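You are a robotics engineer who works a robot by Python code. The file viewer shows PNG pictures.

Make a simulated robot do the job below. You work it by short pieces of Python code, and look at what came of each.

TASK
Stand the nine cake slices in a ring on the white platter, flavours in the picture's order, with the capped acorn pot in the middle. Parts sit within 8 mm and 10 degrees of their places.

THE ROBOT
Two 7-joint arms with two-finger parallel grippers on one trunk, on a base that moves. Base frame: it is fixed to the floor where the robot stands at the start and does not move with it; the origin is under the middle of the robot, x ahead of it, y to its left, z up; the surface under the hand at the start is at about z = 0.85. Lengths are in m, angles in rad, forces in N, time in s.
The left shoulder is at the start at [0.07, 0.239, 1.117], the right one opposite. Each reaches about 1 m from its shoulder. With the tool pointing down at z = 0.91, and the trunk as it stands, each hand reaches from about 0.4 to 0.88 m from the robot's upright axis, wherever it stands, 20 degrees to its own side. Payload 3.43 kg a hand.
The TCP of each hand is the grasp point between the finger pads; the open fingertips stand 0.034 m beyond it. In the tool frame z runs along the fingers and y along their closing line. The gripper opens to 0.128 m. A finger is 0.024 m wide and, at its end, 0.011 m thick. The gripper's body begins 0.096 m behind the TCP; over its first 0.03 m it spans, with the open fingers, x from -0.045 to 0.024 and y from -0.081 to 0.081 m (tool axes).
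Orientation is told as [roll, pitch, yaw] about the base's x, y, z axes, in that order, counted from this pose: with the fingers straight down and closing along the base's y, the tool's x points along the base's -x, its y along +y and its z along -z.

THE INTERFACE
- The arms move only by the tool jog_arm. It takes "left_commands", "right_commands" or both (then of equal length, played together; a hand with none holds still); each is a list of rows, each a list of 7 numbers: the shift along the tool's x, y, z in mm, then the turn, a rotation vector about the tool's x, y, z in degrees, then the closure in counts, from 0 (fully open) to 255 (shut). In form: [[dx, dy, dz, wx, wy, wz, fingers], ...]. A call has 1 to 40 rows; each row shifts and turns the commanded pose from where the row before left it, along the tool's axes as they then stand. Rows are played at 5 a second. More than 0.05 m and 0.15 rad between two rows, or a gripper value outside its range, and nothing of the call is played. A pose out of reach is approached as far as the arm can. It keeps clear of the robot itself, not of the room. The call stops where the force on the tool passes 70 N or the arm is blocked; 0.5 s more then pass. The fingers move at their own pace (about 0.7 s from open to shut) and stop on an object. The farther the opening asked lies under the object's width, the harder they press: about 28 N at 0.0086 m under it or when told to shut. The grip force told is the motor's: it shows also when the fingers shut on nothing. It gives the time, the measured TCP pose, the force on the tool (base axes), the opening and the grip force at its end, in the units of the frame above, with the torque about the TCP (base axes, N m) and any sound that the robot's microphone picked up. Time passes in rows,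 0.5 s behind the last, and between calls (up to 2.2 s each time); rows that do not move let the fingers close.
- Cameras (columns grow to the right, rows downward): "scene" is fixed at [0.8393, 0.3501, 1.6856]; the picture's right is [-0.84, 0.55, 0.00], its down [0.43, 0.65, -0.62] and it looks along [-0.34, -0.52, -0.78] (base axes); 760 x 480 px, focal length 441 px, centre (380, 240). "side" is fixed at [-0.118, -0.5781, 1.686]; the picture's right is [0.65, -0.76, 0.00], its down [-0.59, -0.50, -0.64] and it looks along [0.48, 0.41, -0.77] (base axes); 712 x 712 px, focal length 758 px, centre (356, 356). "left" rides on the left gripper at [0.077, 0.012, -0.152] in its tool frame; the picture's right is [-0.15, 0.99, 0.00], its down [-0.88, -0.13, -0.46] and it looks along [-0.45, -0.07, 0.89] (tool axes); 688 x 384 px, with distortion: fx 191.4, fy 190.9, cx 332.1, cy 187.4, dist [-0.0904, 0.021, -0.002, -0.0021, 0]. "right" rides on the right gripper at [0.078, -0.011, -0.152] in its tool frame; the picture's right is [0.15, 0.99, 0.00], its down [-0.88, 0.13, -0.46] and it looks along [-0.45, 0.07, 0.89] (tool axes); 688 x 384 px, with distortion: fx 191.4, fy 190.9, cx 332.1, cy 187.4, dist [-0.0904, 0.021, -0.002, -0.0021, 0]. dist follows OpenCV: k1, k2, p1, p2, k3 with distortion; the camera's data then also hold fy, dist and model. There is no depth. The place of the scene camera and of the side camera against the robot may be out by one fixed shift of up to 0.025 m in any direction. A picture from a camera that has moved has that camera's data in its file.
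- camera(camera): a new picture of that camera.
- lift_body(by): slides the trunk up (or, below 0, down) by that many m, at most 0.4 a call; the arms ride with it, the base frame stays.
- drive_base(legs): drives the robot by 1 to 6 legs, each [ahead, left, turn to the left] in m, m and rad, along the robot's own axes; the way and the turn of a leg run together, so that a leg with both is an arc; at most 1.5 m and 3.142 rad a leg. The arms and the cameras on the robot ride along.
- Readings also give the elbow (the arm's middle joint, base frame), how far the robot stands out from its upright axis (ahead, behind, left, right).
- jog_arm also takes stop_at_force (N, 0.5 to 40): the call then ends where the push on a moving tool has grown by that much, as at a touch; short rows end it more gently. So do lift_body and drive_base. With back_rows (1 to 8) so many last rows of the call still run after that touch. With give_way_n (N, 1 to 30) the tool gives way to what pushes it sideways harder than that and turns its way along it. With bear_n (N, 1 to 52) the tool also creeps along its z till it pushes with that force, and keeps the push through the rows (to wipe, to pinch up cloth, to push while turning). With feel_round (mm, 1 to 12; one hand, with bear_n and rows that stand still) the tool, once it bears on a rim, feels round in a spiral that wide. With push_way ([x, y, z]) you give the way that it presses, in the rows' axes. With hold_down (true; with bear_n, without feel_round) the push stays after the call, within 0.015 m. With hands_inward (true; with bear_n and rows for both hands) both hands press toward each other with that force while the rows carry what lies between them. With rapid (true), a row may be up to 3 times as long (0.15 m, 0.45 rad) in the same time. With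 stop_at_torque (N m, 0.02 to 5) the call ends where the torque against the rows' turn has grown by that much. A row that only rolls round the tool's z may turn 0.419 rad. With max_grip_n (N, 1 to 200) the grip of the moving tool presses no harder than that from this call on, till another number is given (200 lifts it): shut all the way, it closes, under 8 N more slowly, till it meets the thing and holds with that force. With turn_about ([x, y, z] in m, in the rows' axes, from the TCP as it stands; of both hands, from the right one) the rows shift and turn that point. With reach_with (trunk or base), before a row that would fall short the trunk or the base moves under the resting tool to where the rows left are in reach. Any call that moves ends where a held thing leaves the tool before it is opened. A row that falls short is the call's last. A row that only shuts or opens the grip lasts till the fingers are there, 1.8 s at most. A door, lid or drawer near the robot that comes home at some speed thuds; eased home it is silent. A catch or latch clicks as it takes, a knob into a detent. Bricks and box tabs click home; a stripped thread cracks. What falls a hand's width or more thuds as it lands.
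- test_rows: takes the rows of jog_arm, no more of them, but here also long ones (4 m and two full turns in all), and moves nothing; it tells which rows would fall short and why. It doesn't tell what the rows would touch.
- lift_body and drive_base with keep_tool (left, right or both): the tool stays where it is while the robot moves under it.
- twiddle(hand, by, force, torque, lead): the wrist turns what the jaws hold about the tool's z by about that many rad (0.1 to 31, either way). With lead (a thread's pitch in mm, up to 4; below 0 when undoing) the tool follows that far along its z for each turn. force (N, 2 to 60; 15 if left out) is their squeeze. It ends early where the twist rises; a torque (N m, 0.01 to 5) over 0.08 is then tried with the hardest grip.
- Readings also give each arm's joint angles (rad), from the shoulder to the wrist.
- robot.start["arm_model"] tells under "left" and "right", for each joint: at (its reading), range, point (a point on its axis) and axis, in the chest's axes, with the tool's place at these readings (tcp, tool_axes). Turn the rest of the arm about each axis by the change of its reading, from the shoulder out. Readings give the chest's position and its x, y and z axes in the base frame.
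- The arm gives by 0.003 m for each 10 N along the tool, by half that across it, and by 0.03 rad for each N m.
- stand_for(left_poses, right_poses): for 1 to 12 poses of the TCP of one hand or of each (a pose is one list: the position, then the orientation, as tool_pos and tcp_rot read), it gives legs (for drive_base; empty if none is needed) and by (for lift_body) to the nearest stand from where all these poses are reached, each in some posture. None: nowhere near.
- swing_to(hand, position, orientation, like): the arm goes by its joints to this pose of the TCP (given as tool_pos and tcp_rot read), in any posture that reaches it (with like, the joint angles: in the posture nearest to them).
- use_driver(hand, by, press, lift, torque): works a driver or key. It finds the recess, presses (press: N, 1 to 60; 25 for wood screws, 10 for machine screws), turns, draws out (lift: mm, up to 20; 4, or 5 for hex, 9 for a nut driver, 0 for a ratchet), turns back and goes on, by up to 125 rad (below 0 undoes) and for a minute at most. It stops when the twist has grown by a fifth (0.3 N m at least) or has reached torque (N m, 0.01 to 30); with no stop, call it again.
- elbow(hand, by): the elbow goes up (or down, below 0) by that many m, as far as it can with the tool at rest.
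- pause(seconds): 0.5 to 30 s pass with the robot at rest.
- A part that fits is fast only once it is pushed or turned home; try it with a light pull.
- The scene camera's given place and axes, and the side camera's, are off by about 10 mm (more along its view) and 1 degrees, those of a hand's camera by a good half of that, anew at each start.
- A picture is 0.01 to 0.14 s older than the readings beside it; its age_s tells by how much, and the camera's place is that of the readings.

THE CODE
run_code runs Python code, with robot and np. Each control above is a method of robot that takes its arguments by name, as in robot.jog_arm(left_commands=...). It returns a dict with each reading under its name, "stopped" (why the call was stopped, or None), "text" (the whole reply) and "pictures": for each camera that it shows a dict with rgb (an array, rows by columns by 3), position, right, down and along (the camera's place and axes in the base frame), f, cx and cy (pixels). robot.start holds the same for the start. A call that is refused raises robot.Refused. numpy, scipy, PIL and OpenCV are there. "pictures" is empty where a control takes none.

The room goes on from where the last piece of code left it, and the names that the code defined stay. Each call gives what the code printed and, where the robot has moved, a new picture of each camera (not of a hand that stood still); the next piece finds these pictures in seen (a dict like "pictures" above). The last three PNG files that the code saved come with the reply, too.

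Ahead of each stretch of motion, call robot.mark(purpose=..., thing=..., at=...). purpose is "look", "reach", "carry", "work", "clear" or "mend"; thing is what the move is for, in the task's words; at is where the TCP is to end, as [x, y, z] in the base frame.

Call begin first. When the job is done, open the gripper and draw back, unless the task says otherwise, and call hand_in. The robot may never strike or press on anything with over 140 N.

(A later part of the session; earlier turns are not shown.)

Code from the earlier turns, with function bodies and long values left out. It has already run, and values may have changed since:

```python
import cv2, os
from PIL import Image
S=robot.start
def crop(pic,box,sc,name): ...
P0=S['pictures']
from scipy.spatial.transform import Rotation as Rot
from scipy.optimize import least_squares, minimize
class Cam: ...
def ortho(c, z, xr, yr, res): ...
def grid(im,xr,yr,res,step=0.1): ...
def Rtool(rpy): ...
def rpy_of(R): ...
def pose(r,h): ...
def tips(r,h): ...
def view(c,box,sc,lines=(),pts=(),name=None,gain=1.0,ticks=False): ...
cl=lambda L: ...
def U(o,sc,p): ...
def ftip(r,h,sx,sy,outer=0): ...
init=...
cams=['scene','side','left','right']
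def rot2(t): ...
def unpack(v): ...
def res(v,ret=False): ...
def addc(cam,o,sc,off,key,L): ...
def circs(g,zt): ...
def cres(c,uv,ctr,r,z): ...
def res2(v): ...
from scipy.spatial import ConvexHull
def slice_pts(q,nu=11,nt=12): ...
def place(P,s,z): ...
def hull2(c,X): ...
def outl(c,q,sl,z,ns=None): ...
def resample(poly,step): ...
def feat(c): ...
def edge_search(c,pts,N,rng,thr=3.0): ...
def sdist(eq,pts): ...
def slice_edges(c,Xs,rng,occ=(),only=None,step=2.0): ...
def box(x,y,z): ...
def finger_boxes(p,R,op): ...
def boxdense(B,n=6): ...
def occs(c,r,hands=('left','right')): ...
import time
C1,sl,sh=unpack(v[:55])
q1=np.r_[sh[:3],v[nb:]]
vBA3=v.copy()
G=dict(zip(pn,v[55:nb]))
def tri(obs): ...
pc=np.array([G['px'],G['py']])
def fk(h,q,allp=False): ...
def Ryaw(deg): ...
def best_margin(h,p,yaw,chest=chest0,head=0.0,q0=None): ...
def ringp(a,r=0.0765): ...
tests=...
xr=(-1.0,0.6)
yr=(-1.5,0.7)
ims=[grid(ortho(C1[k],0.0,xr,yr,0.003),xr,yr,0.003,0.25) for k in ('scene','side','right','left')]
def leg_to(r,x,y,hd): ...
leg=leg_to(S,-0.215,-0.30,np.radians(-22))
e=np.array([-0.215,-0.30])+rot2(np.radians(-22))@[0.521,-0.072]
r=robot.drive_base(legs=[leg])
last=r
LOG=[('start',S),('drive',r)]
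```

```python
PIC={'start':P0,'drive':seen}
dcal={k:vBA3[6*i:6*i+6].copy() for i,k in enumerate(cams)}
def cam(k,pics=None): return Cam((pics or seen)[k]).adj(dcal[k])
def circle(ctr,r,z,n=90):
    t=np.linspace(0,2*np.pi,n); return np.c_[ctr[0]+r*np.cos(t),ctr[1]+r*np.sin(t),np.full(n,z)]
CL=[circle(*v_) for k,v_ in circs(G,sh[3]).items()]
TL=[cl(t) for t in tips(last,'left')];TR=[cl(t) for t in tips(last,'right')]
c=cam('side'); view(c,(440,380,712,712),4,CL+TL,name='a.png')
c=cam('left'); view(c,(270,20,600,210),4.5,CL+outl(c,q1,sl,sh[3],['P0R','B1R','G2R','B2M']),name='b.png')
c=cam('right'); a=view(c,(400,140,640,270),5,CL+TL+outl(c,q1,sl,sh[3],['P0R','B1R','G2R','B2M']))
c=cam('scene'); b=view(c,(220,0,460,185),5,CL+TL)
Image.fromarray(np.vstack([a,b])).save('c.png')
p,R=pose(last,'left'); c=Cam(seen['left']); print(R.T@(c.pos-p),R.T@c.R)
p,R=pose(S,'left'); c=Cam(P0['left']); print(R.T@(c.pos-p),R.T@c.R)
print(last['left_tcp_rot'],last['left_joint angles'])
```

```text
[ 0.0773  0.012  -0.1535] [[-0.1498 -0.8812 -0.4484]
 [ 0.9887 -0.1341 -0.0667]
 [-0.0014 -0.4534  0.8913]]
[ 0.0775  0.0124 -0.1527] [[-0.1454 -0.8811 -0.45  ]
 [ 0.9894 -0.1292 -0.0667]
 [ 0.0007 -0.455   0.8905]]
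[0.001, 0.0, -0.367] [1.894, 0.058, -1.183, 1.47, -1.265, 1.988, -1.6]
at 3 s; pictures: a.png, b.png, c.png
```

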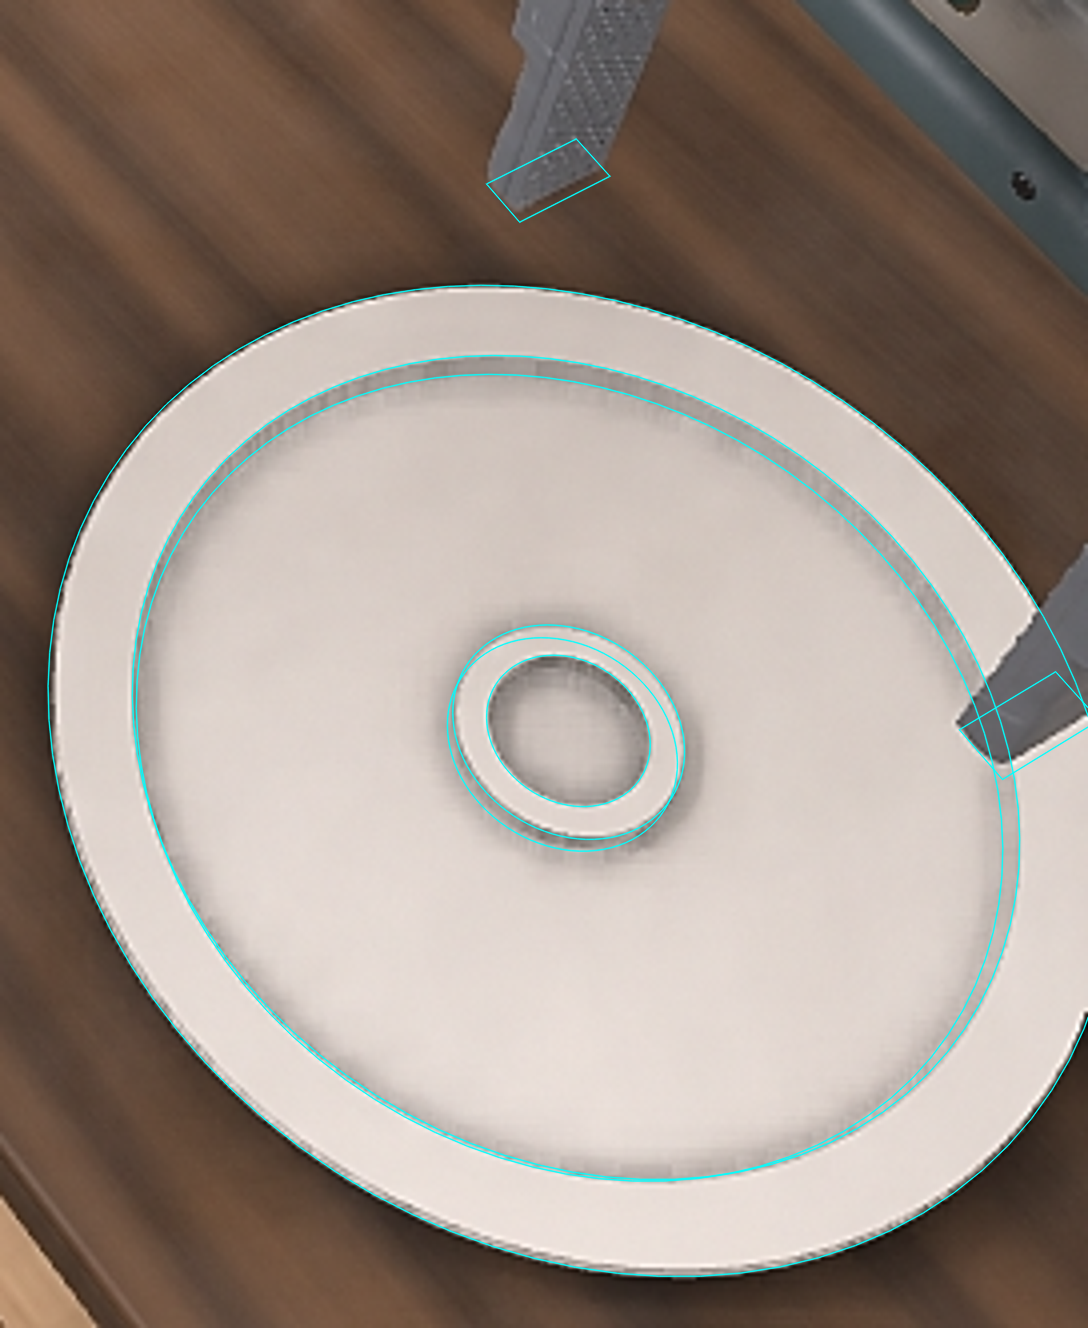

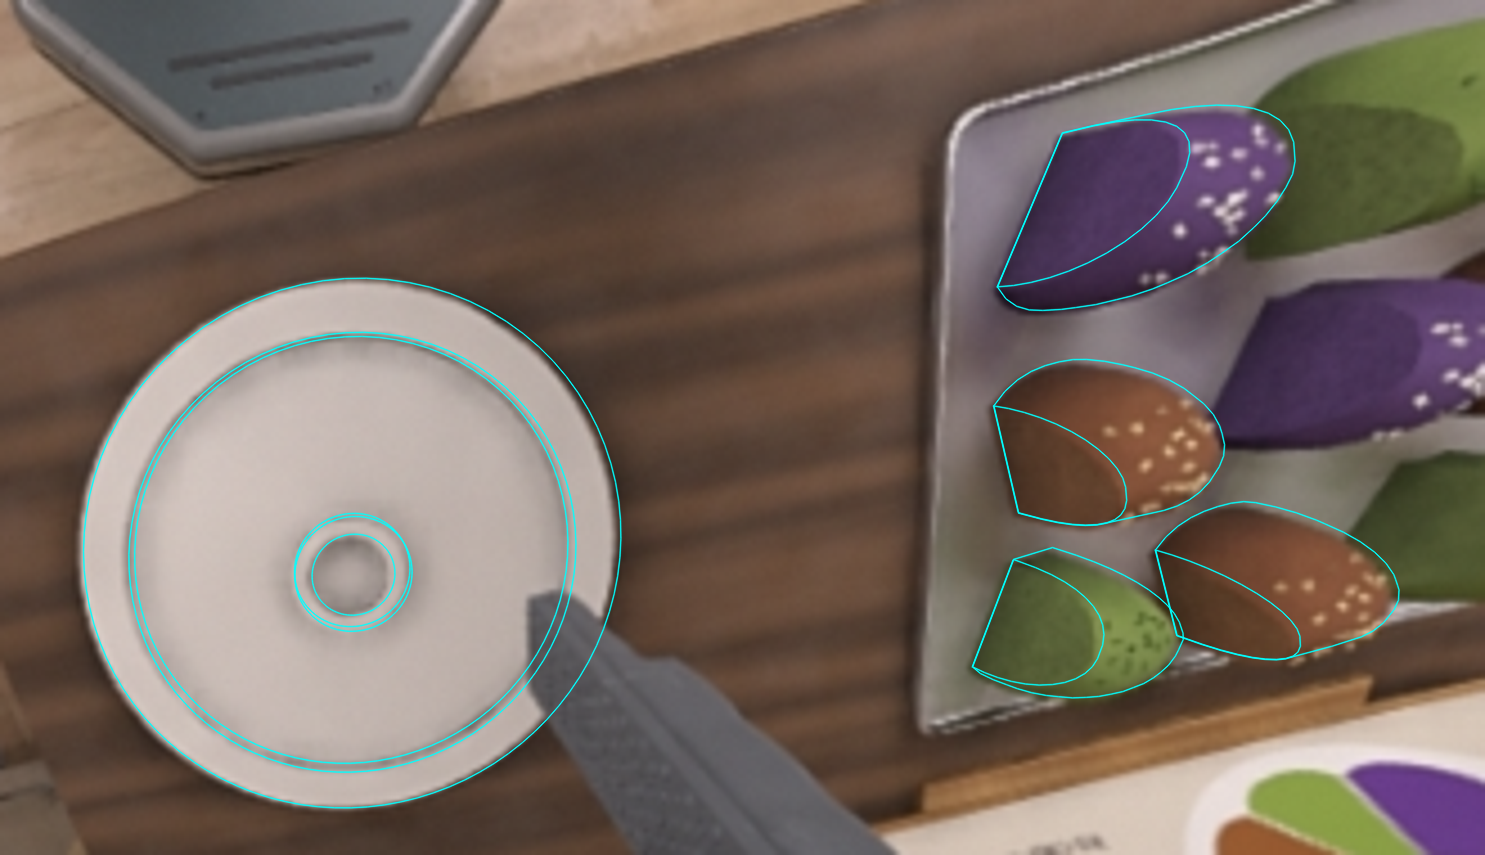

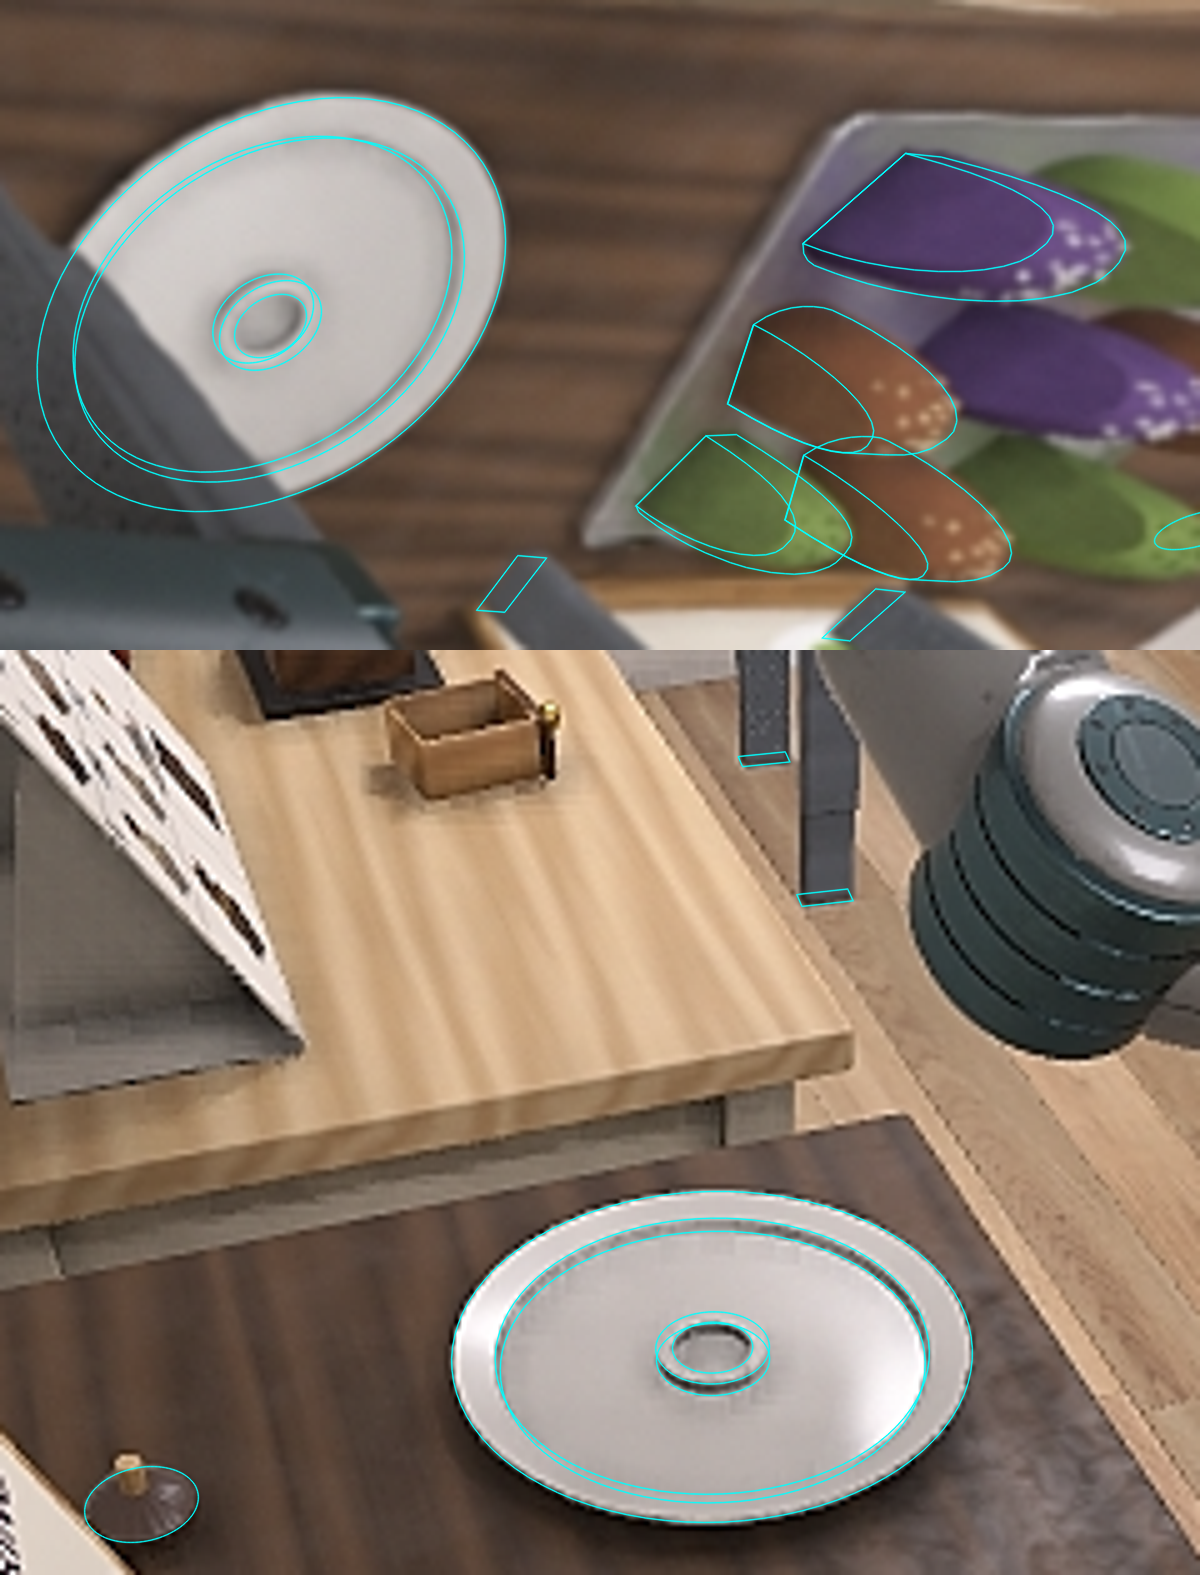

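```python
from scipy.spatial.transform import Slerp
# nominal mount of the left camera, averaged from readings
MO=[]
def note_mount(r,pics):
    p,R=pose(r,'left'); c=Cam(pics['left']); MO.append((R.T@(c.pos-p),R.T@c.R))
note_mount(S,P0); note_mount(last,seen)
def cnt(op): return int(round(255*(1-op/0.1282)))
def to_rows(p,R,way):
    rows=[]
    for p2,R2,g in way:
        rows.append([*(R.T@(np.array(p2)-p)*1000).tolist(),*np.degrees(Rot.from_matrix(R.T@R2).as_rotvec()).tolist(),int(g)]); p,R=np.array(p2),R2
    return rows
def yaw_of(R,near):
    y=np.degrees(rpy_of(R)[2]); return y+360*np.round((near-y)/360)
def smooth(keys,rad=0.04,vmax=0.046,wmax=8.2,acc=0.016):
    """keys: rows of x,y,z,yaw,grip ; corners rounded; eased at both ends"""
    K=np.array(keys,float); D=[K[0]]
    rads=rad if np.ndim(rad) else [rad]*len(K)
    for i in range(1,len(K)-1):
        a,b,c=K[i-1],K[i],K[i+1]; la=np.linalg.norm((b-a)[:3]); lc=np.linalg.norm((c-b)[:3])
        A=b+(a-b)*min(rads[i-1]/la,0.5); Cc=b+(c-b)*min(rads[i-1]/lc,0.5)
        D+=list(np.linspace(D[-1],A,40)[1:]); t=np.linspace(0,1,20)[1:,None]; D+=list((1-t)**2*A+2*t*(1-t)*b+t*t*Cc)
    D+=list(np.linspace(D[-1],K[-1],40)[1:]); D=np.array(D)
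    ds=np.maximum(np.linalg.norm(np.diff(D[:,:3],axis=0),axis=1),np.abs(np.diff(D[:,3]))*vmax/wmax)+1e-9
    s=np.r_[0,np.cumsum(ds)]; sm=(s[1:]+s[:-1])/2
    v=np.minimum(vmax,np.sqrt(2*acc*np.minimum(sm,s[-1]-sm))+0.003); T=np.r_[0,np.cumsum(ds/v)]
    n=int(np.ceil(T[-1])); tt=np.linspace(0,T[-1],n+1)[1:]
    return np.stack([np.interp(tt,T,D[:,j]) for j in range(5)],1)
def way_of(W): return [(w[:3],Ryaw(w[3]),round(w[4])) for w in W]
GX=0.0078; ZT=sh[3]; ZG=ZT+0.014+0.034; ZC=ZG+0.105
order=[('B1R',215.6),('P0R',255.6),('G2R',295.6),('B2M',335.6),('P1M',15.6),('G2L',55.6),('B1L',95.6),('P0L',135.6),('G0M',175.6)]
def grasp_of(n):
    s=sl[n]; return s[:2]+rot2(s[2])@[GX,0], (np.degrees(s[2])-90)%180
def place_yaw(n,a): return (a+90*init[n][2]+60)%360-60
p,R=pose(last,'left'); y0=np.degrees(last['left_tcp_rot'][2])
for n,a in order:
    g,gy=grasp_of(n); t=ringp(a); ty=place_yaw(n,a)
    K=np.array([[*g,ZC,gy,68],[*g,ZG,gy,68],[*g,ZC,gy,68],[*(g+t)/2,ZC,(gy+ty)/2,68],[*t,ZC,ty,68],[*t,ZG+.005,ty,68],[*t,ZC,ty,68]])
    print(n,round(gy),round(ty),robot.test_rows(left_commands=to_rows(p,R,way_of(K)))['text'])
```

```text
B1R 73 126 every row is in reach
P0R 72 -14 every row is in reach
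G2R 79 26 every row is in reach
B2M 78 246 every row is in reach
P1M 78 106 every row is in reach
G2L 74 146 every row is in reach
B1L 75 6 every row is in reach
P0L 77 226 every row is in reach
G0M 72 86 every row is in reach
at 3 s; pictures: scene, side
```

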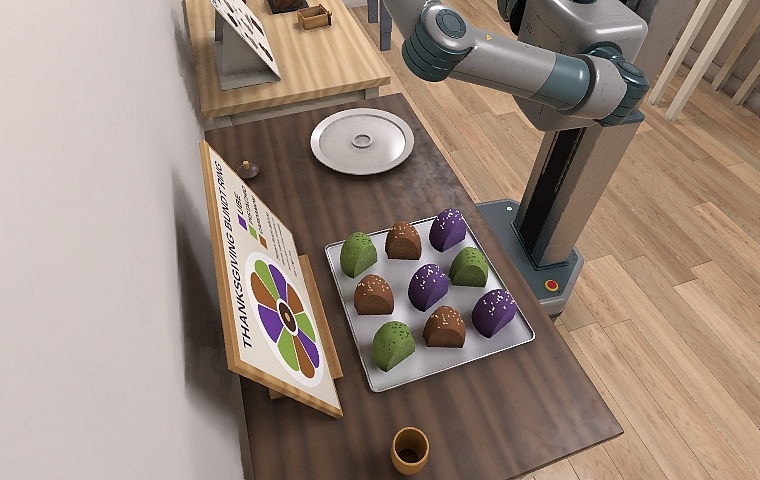

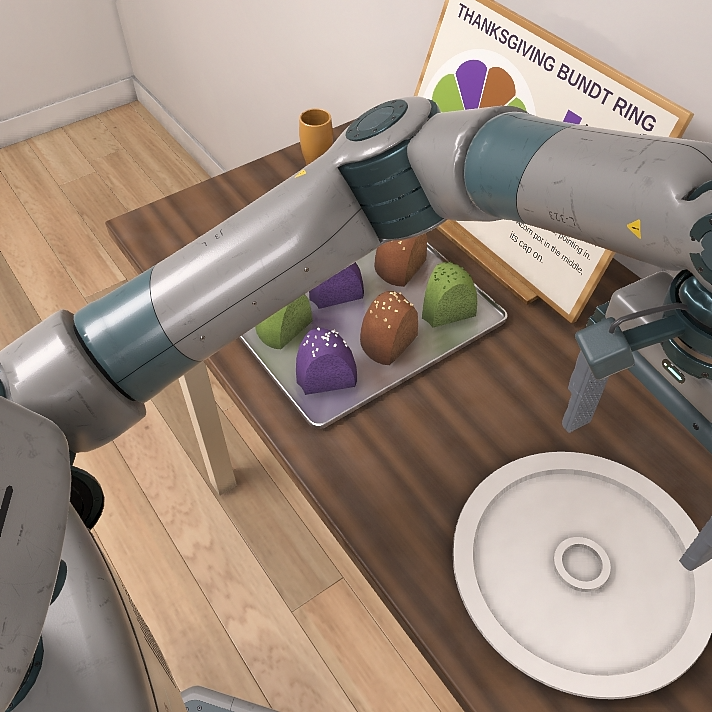

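```python
def meas(r,pics=None):
    p,R=pose(r,'left'); pics=pics or r['pictures']
    if 'left' in pics:
        c=Cam(pics['left']); mp=np.mean([m[0] for m in MO],0); mR=Rot.from_matrix([m[1] for m in MO]).mean().as_matrix()
        R2=c.R@mR.T; R=Rot.from_matrix([R,R2]).mean().as_matrix(); p=(p+c.pos-R@mp)/2
    return p,R
p,R=meas(last,PIC['drive'])
CMD={'p':p,'R':R,'yaw':yaw_of(R,0),'g':0}
def play(W,tag,**kw):
    global last
    way=way_of(W); rows=to_rows(CMD['p'],CMD['R'],way)
    r=robot.jog_arm(left_commands=rows,**kw); last=r
    CMD.update(p=np.array(way[-1][0]),R=way[-1][1],yaw=W[-1][3],g=way[-1][2])
    if 'left' in r['pictures']: note_mount(r,r['pictures'])
    p,R=meas(r); LOG.append((tag,r,dict(CMD)))
    print(tag,len(rows),'rows; stopped:',r['stopped'],'| pos',p,'err mm',np.round((p-CMD['p'])*1000,1),'rot err deg',np.round(np.degrees(Rot.from_matrix(R@CMD['R'].T).as_rotvec()),2),'| F',r['left_wrist_force'],'open',r['left_opening'],'grip',r['left_gripper_force'],'| elbow',r['left_elbow'],'q',r['left_joint angles'],'chest',r['chest position'])
    ex=[k for k in r if k not in S]
    if ex: print({k:r[k] for k in ex})
    return r
def here(): return [*CMD['p'],CMD['yaw'],CMD['g']]
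OP=cnt(0.094)
g,gy=grasp_of('B1R')
robot.mark(purpose='reach',thing='cardamom cake slice',at=[*map(float,g),float(ZG)])
W=smooth([here(),[*g,1.03,gy,OP],[*g,0.985,gy,OP]])
r=play(W,'pre_B1R'); print(r['pictures'].keys())
```

```text
pre_B1R 14 rows; stopped: None | pos [ 0.4357 -0.1569  0.9878] err mm [-0.8  2.6  2.8] rot err deg [-0.22  0.07 -0.2 ] | F [-0.4, 0.7, -0.7] open 0.0952 grip 0.1 | elbow [0.279, 0.1452, 1.2082] q [1.979, 1.038, -1.822, 1.888, -1.344, 1.602, -0.667] chest [-0.2068, -0.3014, 1.1169]
{"left joints allow a turn about the tool's z of": [2.269, -3.665]}
dict_keys([])
at 7 s; pictures: scene, left, side
```

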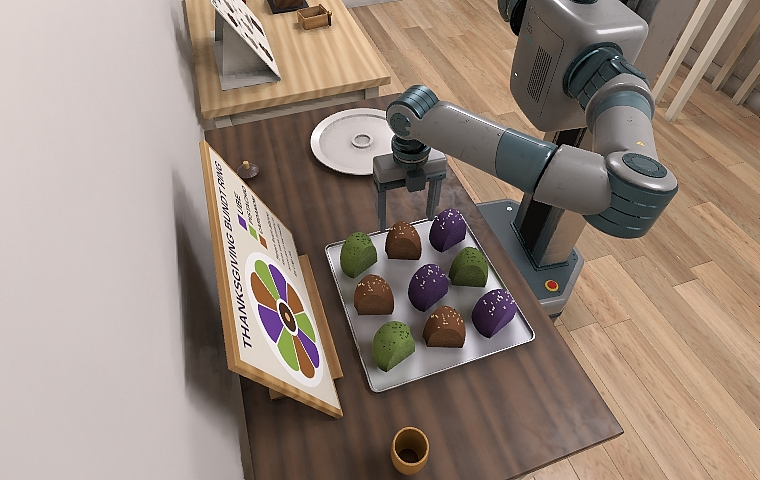

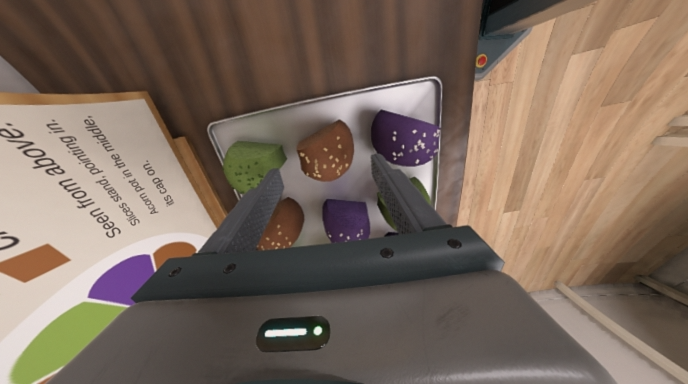

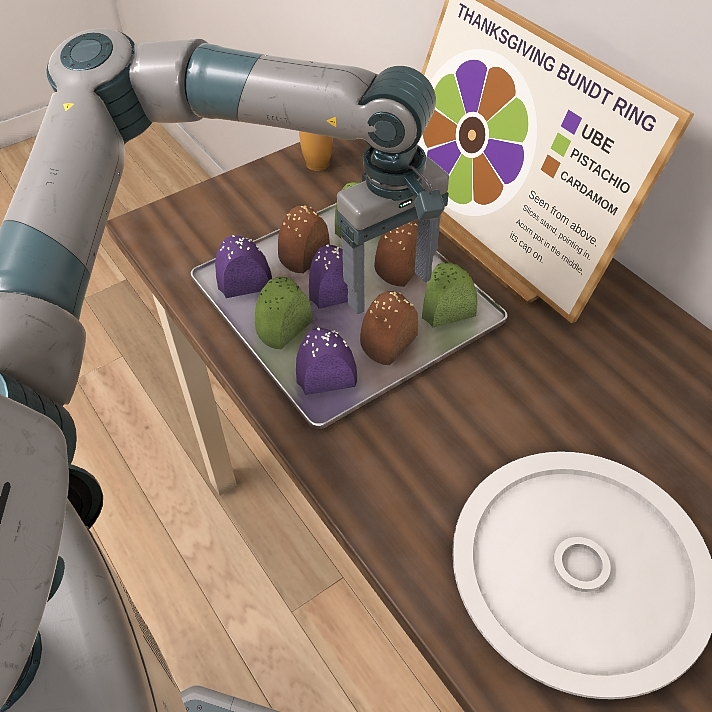

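```python
PIC['pre_B1R']=seen
rc=robot.camera(camera='left'); print({k:v for k,v in rc.items() if k!='pictures'})
print(rc['pictures']['left']['position'],seen['left']['position'],rc['pictures']['left']['right'],seen['left']['right'])
print(last['text'])
p,R=pose(last,'left'); c=Cam(seen['left']); print(R.T@(c.pos-p),R.T@c.R)
TL=[cl(t) for t in tips(last,'left')]
c=cam('left'); view(c,(210,95,450,255),6,TL+outl(c,q1,sl,sh[3],['P0R','B1R','G2R','P1M']),name='a.png',gain=1.2)
c=cam('side'); a=view(c,(320,230,460,380),6,TL+outl(c,q1,sl,sh[3],['B1R']),gain=1.2)
c=cam('scene'); b=view(c,(360,170,450,270),9,TL+outl(c,q1,sl,sh[3],['B1R']),gain=1.2)
Image.fromarray(np.hstack([a,b])).save('b.png')
```

```text
{'stopped': None, 'text': 'taken', 'taken': ''}
[ 0.4027 -0.2272  1.1418] [ 0.4027 -0.2272  1.1418] [-0.9066  0.4221 -0.0003] [-0.9066  0.4221 -0.0003]
time_s: 7.2
left_tool_pos: [0.4357, -0.1569, 0.9878]
left_tcp_rot: [0.0, 0.004, 1.278]
left_wrist_force: [-0.4, 0.7, -0.7]
left_torque: [0.01, 0.04, 0.01]
left_opening: 0.0952
left_gripper_force: 0.1
left_joint angles: [1.979, 1.038, -1.822, 1.888, -1.344, 1.602, -0.667]
left_elbow: [0.279, 0.1452, 1.2082]
right_tool_pos: [0.0186, -0.8561, 1.1807]
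right_tcp_rot: [0.002, 0.001, -0.367]
right_wrist_force: [0.6, 0.3, 0.4]
right_torque: [0.02, 0.0, 0.03]
right_opening: 0.1283
right_gripper_force: 0.0
right_joint angles: [-0.073, 2.135, 0.489, 1.93, -0.902, 1.693, -2.576]
right_elbow: [-0.3178, -0.8941, 1.3568]
left joints allow a turn about the tool's z of: [2.269, -3.665]
trunk travel left (down, up): [-0.598, 0.342]
robot x, y, heading: [-0.2065, -0.2987, -0.37]
stands out: [0.619, 0.299, 0.672, 0.681]
chest position: [-0.2068, -0.3014, 1.1169]
chest axes: [[0.9333, -0.359, -0.0029], [0.359, 0.9333, 0.0002], [0.0026, -0.0012, 1.0]]
[ 0.0774  0.0113 -0.1537] [[-0.1424 -0.8809 -0.4514]
 [ 0.9898 -0.1269 -0.0647]
 [-0.0003 -0.456   0.89  ]]
at 7 s; pictures: a.png, b.png
```

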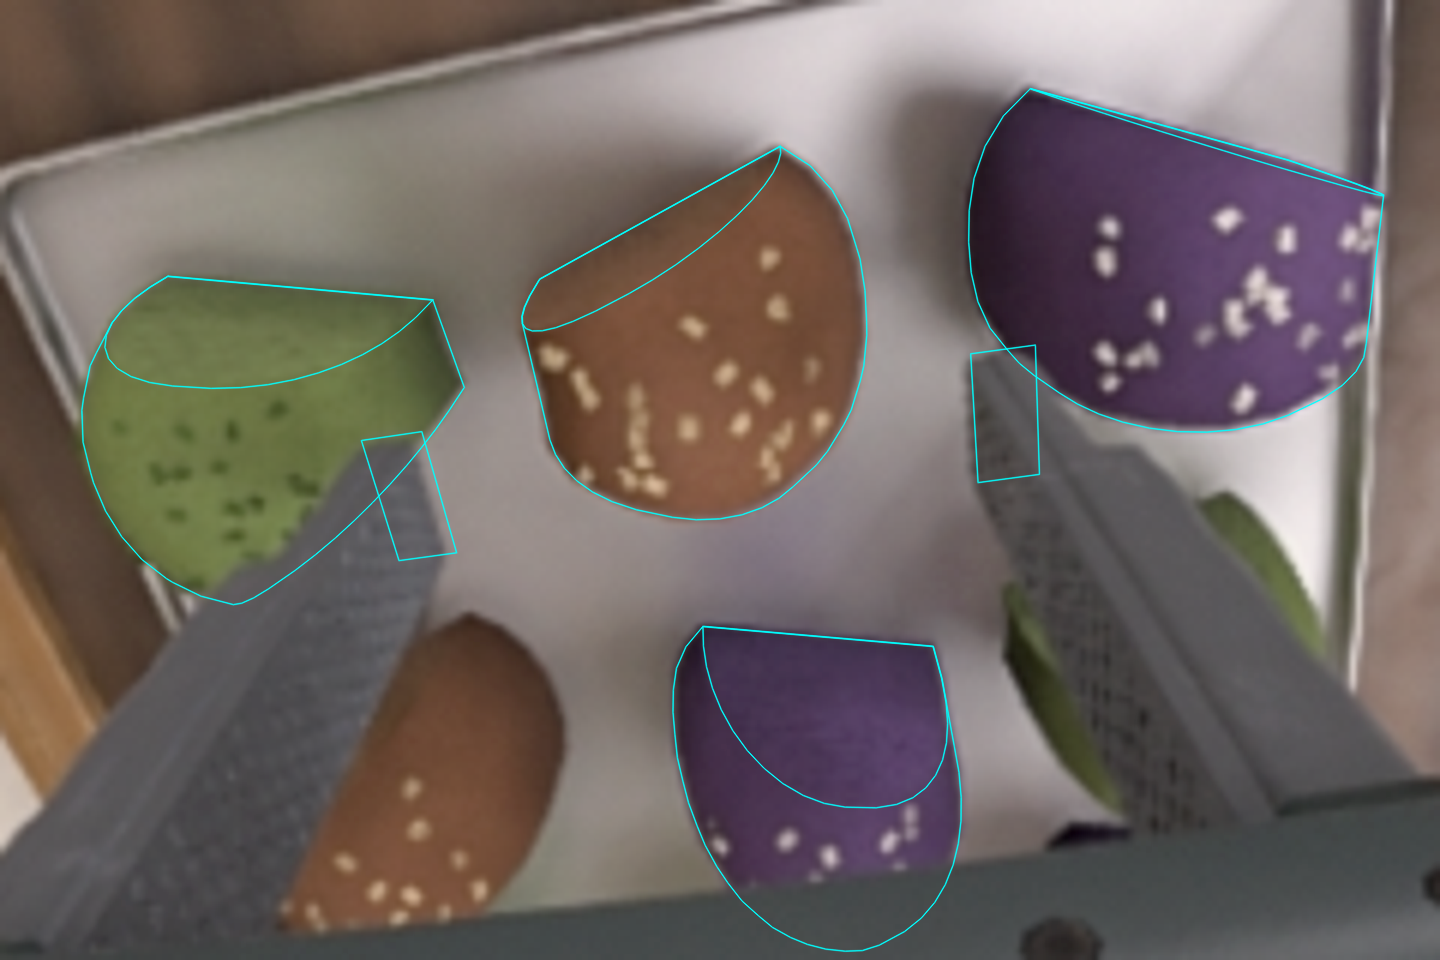

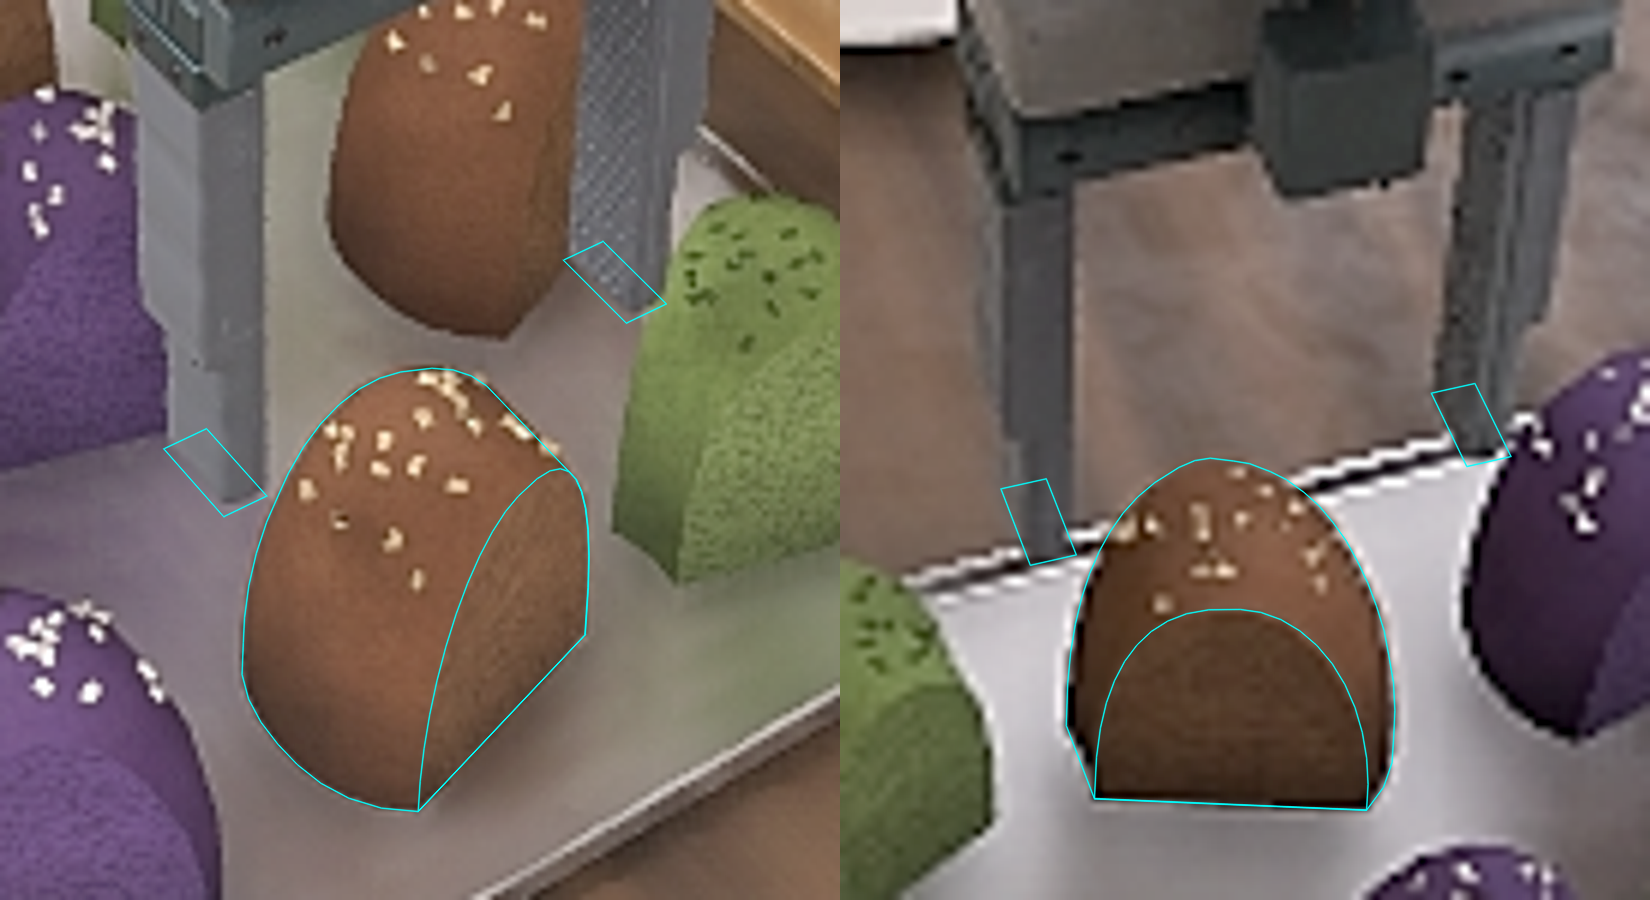

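```python
def snap(tag,ks=('left','side','scene')):
    P={k:robot.camera(camera=k)['pictures'][k] for k in ks}; PIC[tag]=P; RD[tag]=last
    if 'left' in P: note_mount(last,P)
    return P
RD={'start':S,'drive':LOG[1][1],'pre_B1R':last}
note_mount(last,PIC['pre_B1R'])
def sync(P,wp=1.0,wr=0.6):
    p,R=meas(last,P); d=Rot.from_matrix(R@CMD['R'].T).as_rotvec()
    print(' sync mm',np.round((p-CMD['p'])*1000,1),'deg',np.round(np.degrees(d),2))
    CMD['p']=CMD['p']+wp*(p-CMD['p']); CMD['R']=Rot.from_rotvec(d*wr).as_matrix()@CMD['R']; CMD['yaw']=yaw_of(CMD['R'],CMD['yaw'])
sync(PIC['pre_B1R'])
ZG=ZT+0.013+0.034
def down_grip(n,force=12):
    g,gy=grasp_of(n); h=here()
    W=smooth([h,[*g,h[2]-0.03,gy,OP],[*g,ZG,gy,OP]],vmax=0.03,acc=0.010)
    W=np.vstack([W,W[-1],np.r_[W[-1,:4],255]])
    return play(W,'grip_'+n,max_grip_n=force)
r=down_grip('B1R'); P=snap('grip_B1R'); print(meas(last,P)[0])
```

```text
sync mm [-0.5  2.6  3. ] deg [-0.18  0.05 -0.1 ]
grip_B1R 7 rows; stopped: None | pos [ 0.4358 -0.1607  0.901 ] err mm [-0.7 -1.2 -0.8] rot err deg [ 0.01  0.24 -0.14] | F [0.2, -0.3, -0.1] open 0.0791 grip 10.5 | elbow [0.2886, 0.144, 1.1741] q [1.841, 1.042, -1.878, 1.925, -1.466, 1.456, -0.639] chest [-0.2066, -0.3015, 1.1171]
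{'left_mean force': [0.05, -0.22, 0.02], 'right_mean force': [0.13, 0.02, 0.12], "left joints allow a turn about the tool's z of": [2.269, -3.665]}
[ 0.4359 -0.1604  0.9006]
at 10 s; pictures: scene, left, side
```

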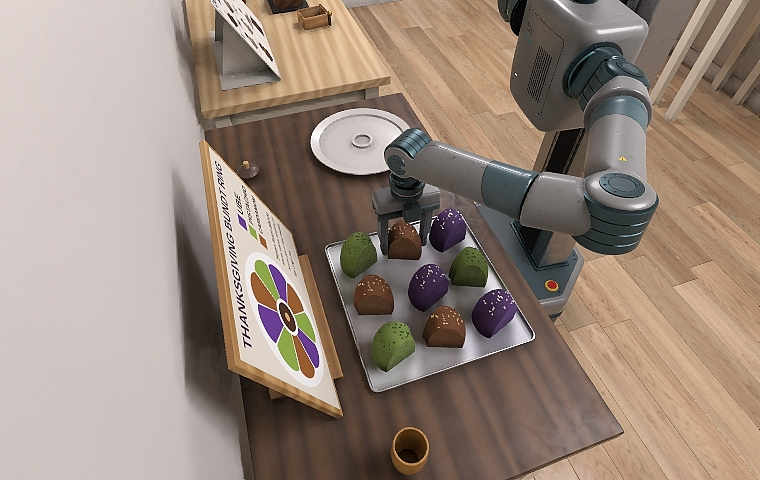

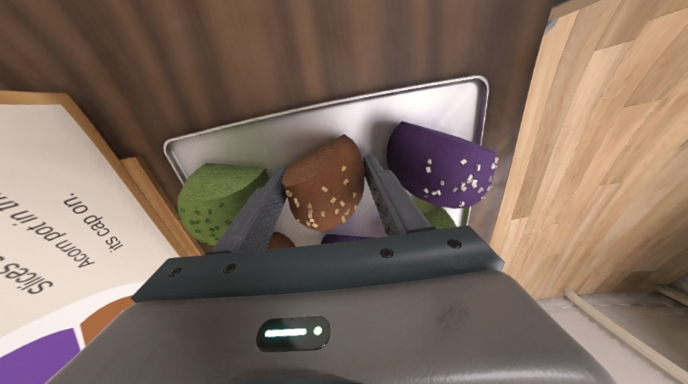

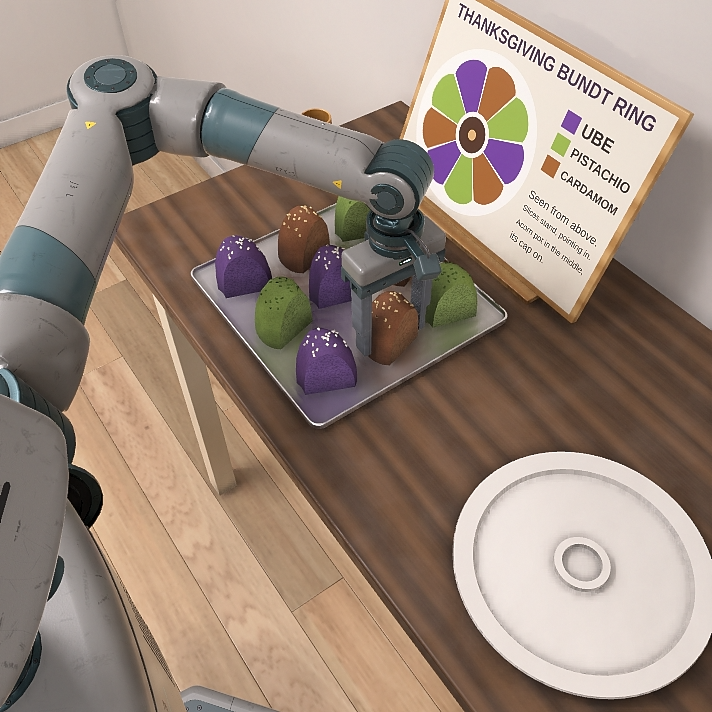

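```python
RR=0.076; ZP=ZG+G['floor']-ZT
n,a=order[0]; t=ringp(a,RR); ty=place_yaw(n,a); h=here()
robot.mark(purpose='carry',thing='cardamom cake slice',at=[*map(float,t),float(ZP)])
W=smooth([h,[h[0],h[1],ZC,h[3],255],[*t,ZP+0.07,ty,255],[*t,ZP+0.018,ty,255]],rad=0.04)
r=play(W,'carry_'+n); P=snap('carry_'+n); print(meas(last,P)[0])
```

```text
carry_B1R 15 rows; stopped: None | pos [ 0.2495 -0.5832  0.9219] err mm [-1.5 -4.1 -2.7] rot err deg [0.33 0.23 0.28] | F [0.2, 0.3, -1.9] open 0.0791 grip 10.9 | elbow [0.3179, -0.2611, 1.2442] q [1.892, 0.04, -1.855, 1.651, -1.258, 1.29, 0.941] chest [-0.208, -0.303, 1.1175]
{"left joints allow a turn about the tool's z of": [3.84, -2.618]}
[ 0.2499 -0.5839  0.9221]
at 14 s; pictures: scene, left, side
```

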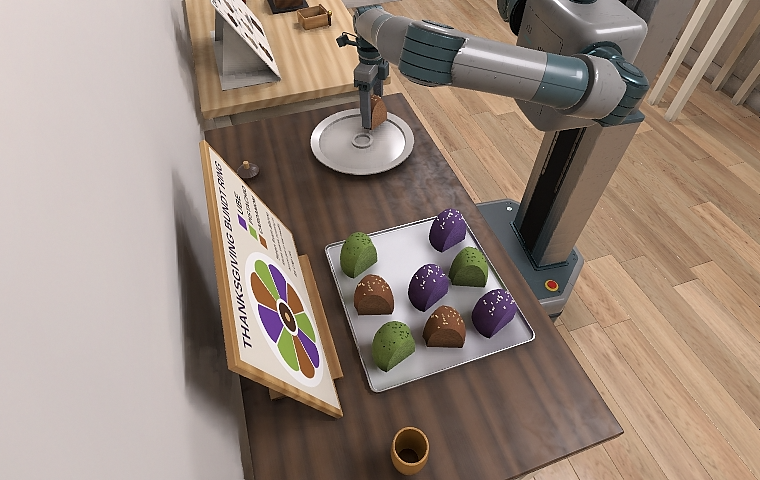

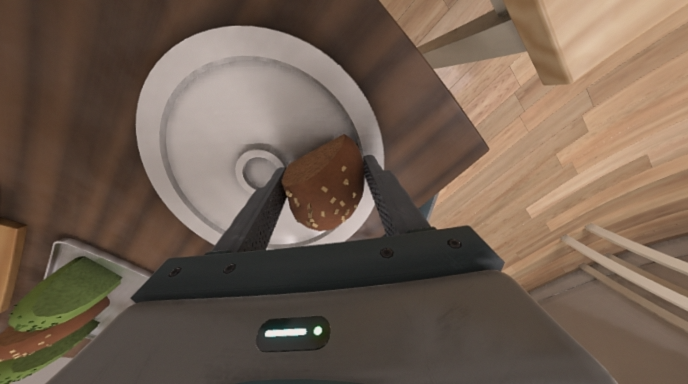

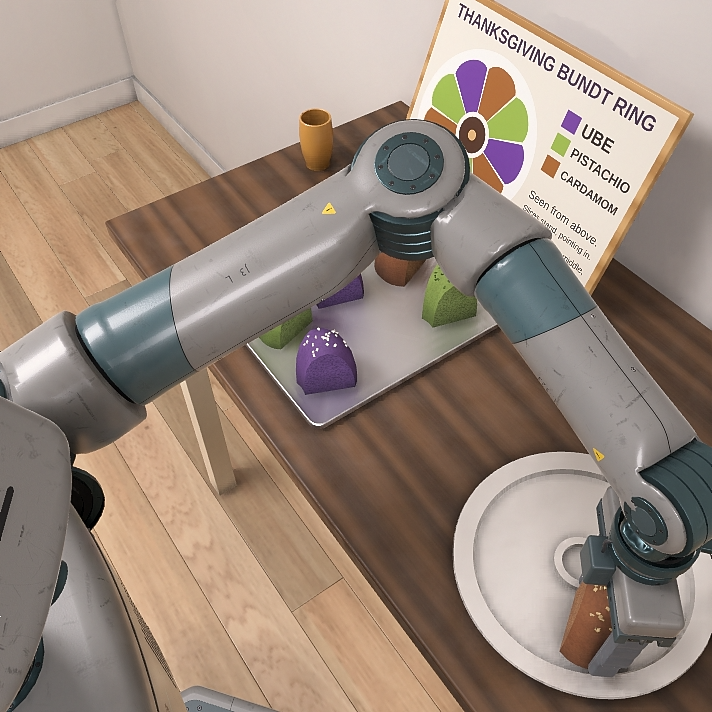

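```python
PS=slice_pts(q1,nu=11,nt=10)
def sph(p,r):
    u=np.random.RandomState(0).randn(150,3); return p+r*u/np.linalg.norm(u,axis=1)[:,None]
def robot_occ(k,c,r):
    if k=='left':
        O=[]
        for B in finger_boxes(*pose(r,'left'),r['left_opening'])[:4]: O.append(hull2(c,boxdense(B))[1])
        O.append(ConvexHull(np.array([[148,256],[470,222],[505,258],[650,400],[0,400]],float)).equations); return O
    p,R=pose(r,'left'); O=occs(c,r)
    for B in (box((-.045,.026),(-.085,.085),(-0.096,-0.16)),box((.03,.095),(-.015,.04),(-0.14,-0.18)),box((-.05,-.02),(-.02,.02),(-0.09,-0.16))):
        O.append(hull2(c,B@R.T+p)[1])
    w=p-R[:,2]*0.236; el=np.array(r['left_elbow']); A=np.array(r['chest axes']).T; ch=np.array(r['chest position'])
    pts=fk('left',r['left_joint angles'],True)[2]@A.T+ch
    for a,b,rr in [(p-R[:,2]*0.17,w,0.052),(w,pts[4],0.055),(pts[4],el,0.07),(el,pts[1],0.07)]:
        O.append(hull2(c,np.vstack([sph(a,rr),sph(b,rr)]))[1])
    return O
def pose6(P,s):
    X=place(P,np.r_[0,0,s[2]],0)@Rot.from_rotvec([s[4],s[5],0]).as_matrix().T; return X+[s[0],s[1],s[3]]
def cres_v(c,uv,ctr,r,z):
    X=c.onz(uv,z); d=X[:,:2]-ctr; n=d/np.linalg.norm(d,axis=1)[:,None]; Y=np.c_[ctr+n*r,np.full(len(n),z)]
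    y=c.proj(Y); t=c.proj(Y+1e-4*np.c_[-n[:,1],n[:,0],0*n[:,0]])-y; t/=np.linalg.norm(t,axis=1)[:,None]; e=uv-y
    return t[:,0]*e[:,1]-t[:,1]*e[:,0]
def circ_edges(c,ctr,r,z,rng,occ,thr=2.0,step=3.0):
    X=circle(ctr,r,z,181)[:-1]; pts,N=resample(c.proj(X),step); e,ok=edge_search(c,pts,N,rng,thr)
    for eq in occ: ok&=sdist(eq,pts)>3
    return e[ok]
ring={}
def polar(s):
    g=s[:2]+rot2(s[2])@[GX,0]-pc; a=np.degrees(np.arctan2(g[1],g[0]))%360
    return 'r %.1f ang %.2f yaw %.2f'%(np.linalg.norm(g)*1000,a,np.degrees(s[2])%360)
def held_guess(n,r,P):
    p,R=meas(r,P); th=rpy_of(R)[2]-np.pi/2*init[n][2]
    return np.r_[p[:2]-rot2(th)@[GX,0],th,p[2]-(GZ[n]-ZT),0,0]
def fit_ring(tag,held=None,ks=('left','side','scene'),show=True,sig=0.002,rngs=(3,2,1.3)):
    P=PIC[tag]; r=RD[tag]; ks=[k for k in ks if k in P]; Cb={k:cam(k,P) for k in ks}
    for c in Cb.values(): feat(c)
    ns=list(ring); s0={n:np.r_[ring[n],G['floor'],0,0] for n in ns}
    v0=np.r_[np.zeros(6),np.ravel([ring[n] for n in ns])]; sg=np.r_[[.0015]*3,[.004]*3,np.tile([sig,sig,sig*15],len(ns))]
    if held: v0=np.r_[v0,held_guess(held,r,P)]; sg=np.r_[sg,.002,.002,.03,.002,.01,.01]
    def up(v):
        C=dict(Cb)
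        if 'left' in C: C['left']=Cb['left'].adj(v[:6])
        X={n:place(PS,v[6+3*i:9+3*i],G['floor']) for i,n in enumerate(ns)}
        if held: X[held]=pose6(PS,v[-6:])
        return C,X
    cs=circs(G,ZT); v=v0.copy(); OC={k:robot_occ(k,Cb[k],r) for k in ks}
    for rng in rngs:
        C,X=up(v); E={k:slice_edges2(C[k],X,rng,OC[k],held) for k in ks}
        EC={}
        if 'left' in ks:
            oc=OC['left']+[hull2(C['left'],x)[1] for x in X.values()]
            EC={key:circ_edges(C['left'],*cs[key],rng,oc) for key in ('rim','well','co','ci')}
        def f(v):
            C,X=up(v); o=[(v-v0)/sg*2]
            for k in ks:
                for n in X:
                    if len(E[k][n]): o.append(sdist(hull2(C[k],X[n])[1],E[k][n])/0.6)
            for key,e in EC.items():
                if len(e): o.append(cres_v(C['left'],e,np.array(cs[key][0]),*cs[key][1:])/0.6)
            return np.concatenate(o)
        so=least_squares(f,v,loss='soft_l1',x_scale=sg,max_nfev=7); v=so.x
    C,X=up(v); out={n:v[6+3*i:9+3*i] for i,n in enumerate(ns)}
    print('fit',tag,'rms',round(float(np.sqrt(np.mean(so.fun**2))*0.6),2),'cam',v[:6],{k:sum(len(e) for e in E[k].values()) for k in ks})
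    for n in ns: print('  ',n,polar(out[n]),'moved',np.round((out[n]-ring[n])*[1000,1000,57.3],1))
    if held:
        out[held]=v[-6:]; print('   held',held,polar(v[-6:]),'above floor %.1f'%((v[-3]-G['floor'])*1000),'vs guess',np.round((v-v0)[-6:]*[1000,1000,57.3,1000,57.3,57.3],1))
    if show:
        ims=[]
        for k in ks[:2]:
            c=C[k]; L=[cl(hull2(c,x)[2]) for x in X.values()]+[circle(*cs[key]) for key in ('rim','well','co','ci')]
            if k=='left':
                u=c.proj(np.r_[pc,0.9]); x0=int(np.clip(u[0]-150,0,388)); bx=(x0,0,x0+300,290)
            elif k=='side': bx=(422,422,712,712)
            else: bx=(220,0,510,290)
            im=view(c,bx,3,L,gain=1.25)
            for e in list(E[k].values())+(list(EC.values()) if k=='left' else []):
                for q in e: cv2.circle(im,tuple(np.round((q-bx[:2])*3-.5).astype(int).tolist()),1,(255,0,0),-1)
            ims.append(im)
        Image.fromarray(np.hstack(ims)).save('a.png')
    return out
def slice_edges2(c,Xs,rng,occ,held=None,step=2.0):
    hs={n:hull2(c,X) for n,X in Xs.items()}; H3={n:ConvexHull(X.reshape(-1,3)).equations for n,X in Xs.items()}; out={}
    for n in Xs:
        uv,eq,V=hs[n]; Pl=cl(uv); d=np.linalg.norm(np.diff(Pl,axis=0),axis=1); s=np.r_[0,np.cumsum(d)]
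        pts,N=resample(uv,step); t=np.arange(len(pts))*step; X3=np.stack([np.interp(t,s,cl(V)[:,j]) for j in range(3)],1)
        e,ok=edge_search(c,pts,N,rng); D=X3-c.pos; dist=np.linalg.norm(D,axis=1); D/=dist[:,None]
        for m in Xs:
            if m==n: continue
            sd=sdist(hs[m][1],pts); ok&=np.abs(sd)>3.0
            A=H3[m]; den=D@A[:,:3].T; num=-(A[:,:3]@c.pos+A[:,3]); tin=np.where(den<-1e-9,num/np.minimum(den,-1e-9),-9).max(1)
            ok&=~((sd<0)&(tin<dist))
        for q in occ: ok&=sdist(q,pts)>2.5
        out[n]=e[ok]
    return out
GZ={'B1R':0.9008}
t0=time.time(); o=fit_ring('carry_B1R','B1R'); print(time.time()-t0)
```

```text
fit carry_B1R rms 0.37 cam [-0.0002  0.0025  0.0001  0.0005  0.0013  0.0028] {'left': 104, 'side': 45, 'scene': 17}
   held B1R r 78.9 ang 215.41 yaw 215.90 above floor 15.8 vs guess [-1.4  3.3  0.1 -0.6 -0.1 -0.1]
2.262723684310913
at 14 s; pictures: a.png
```

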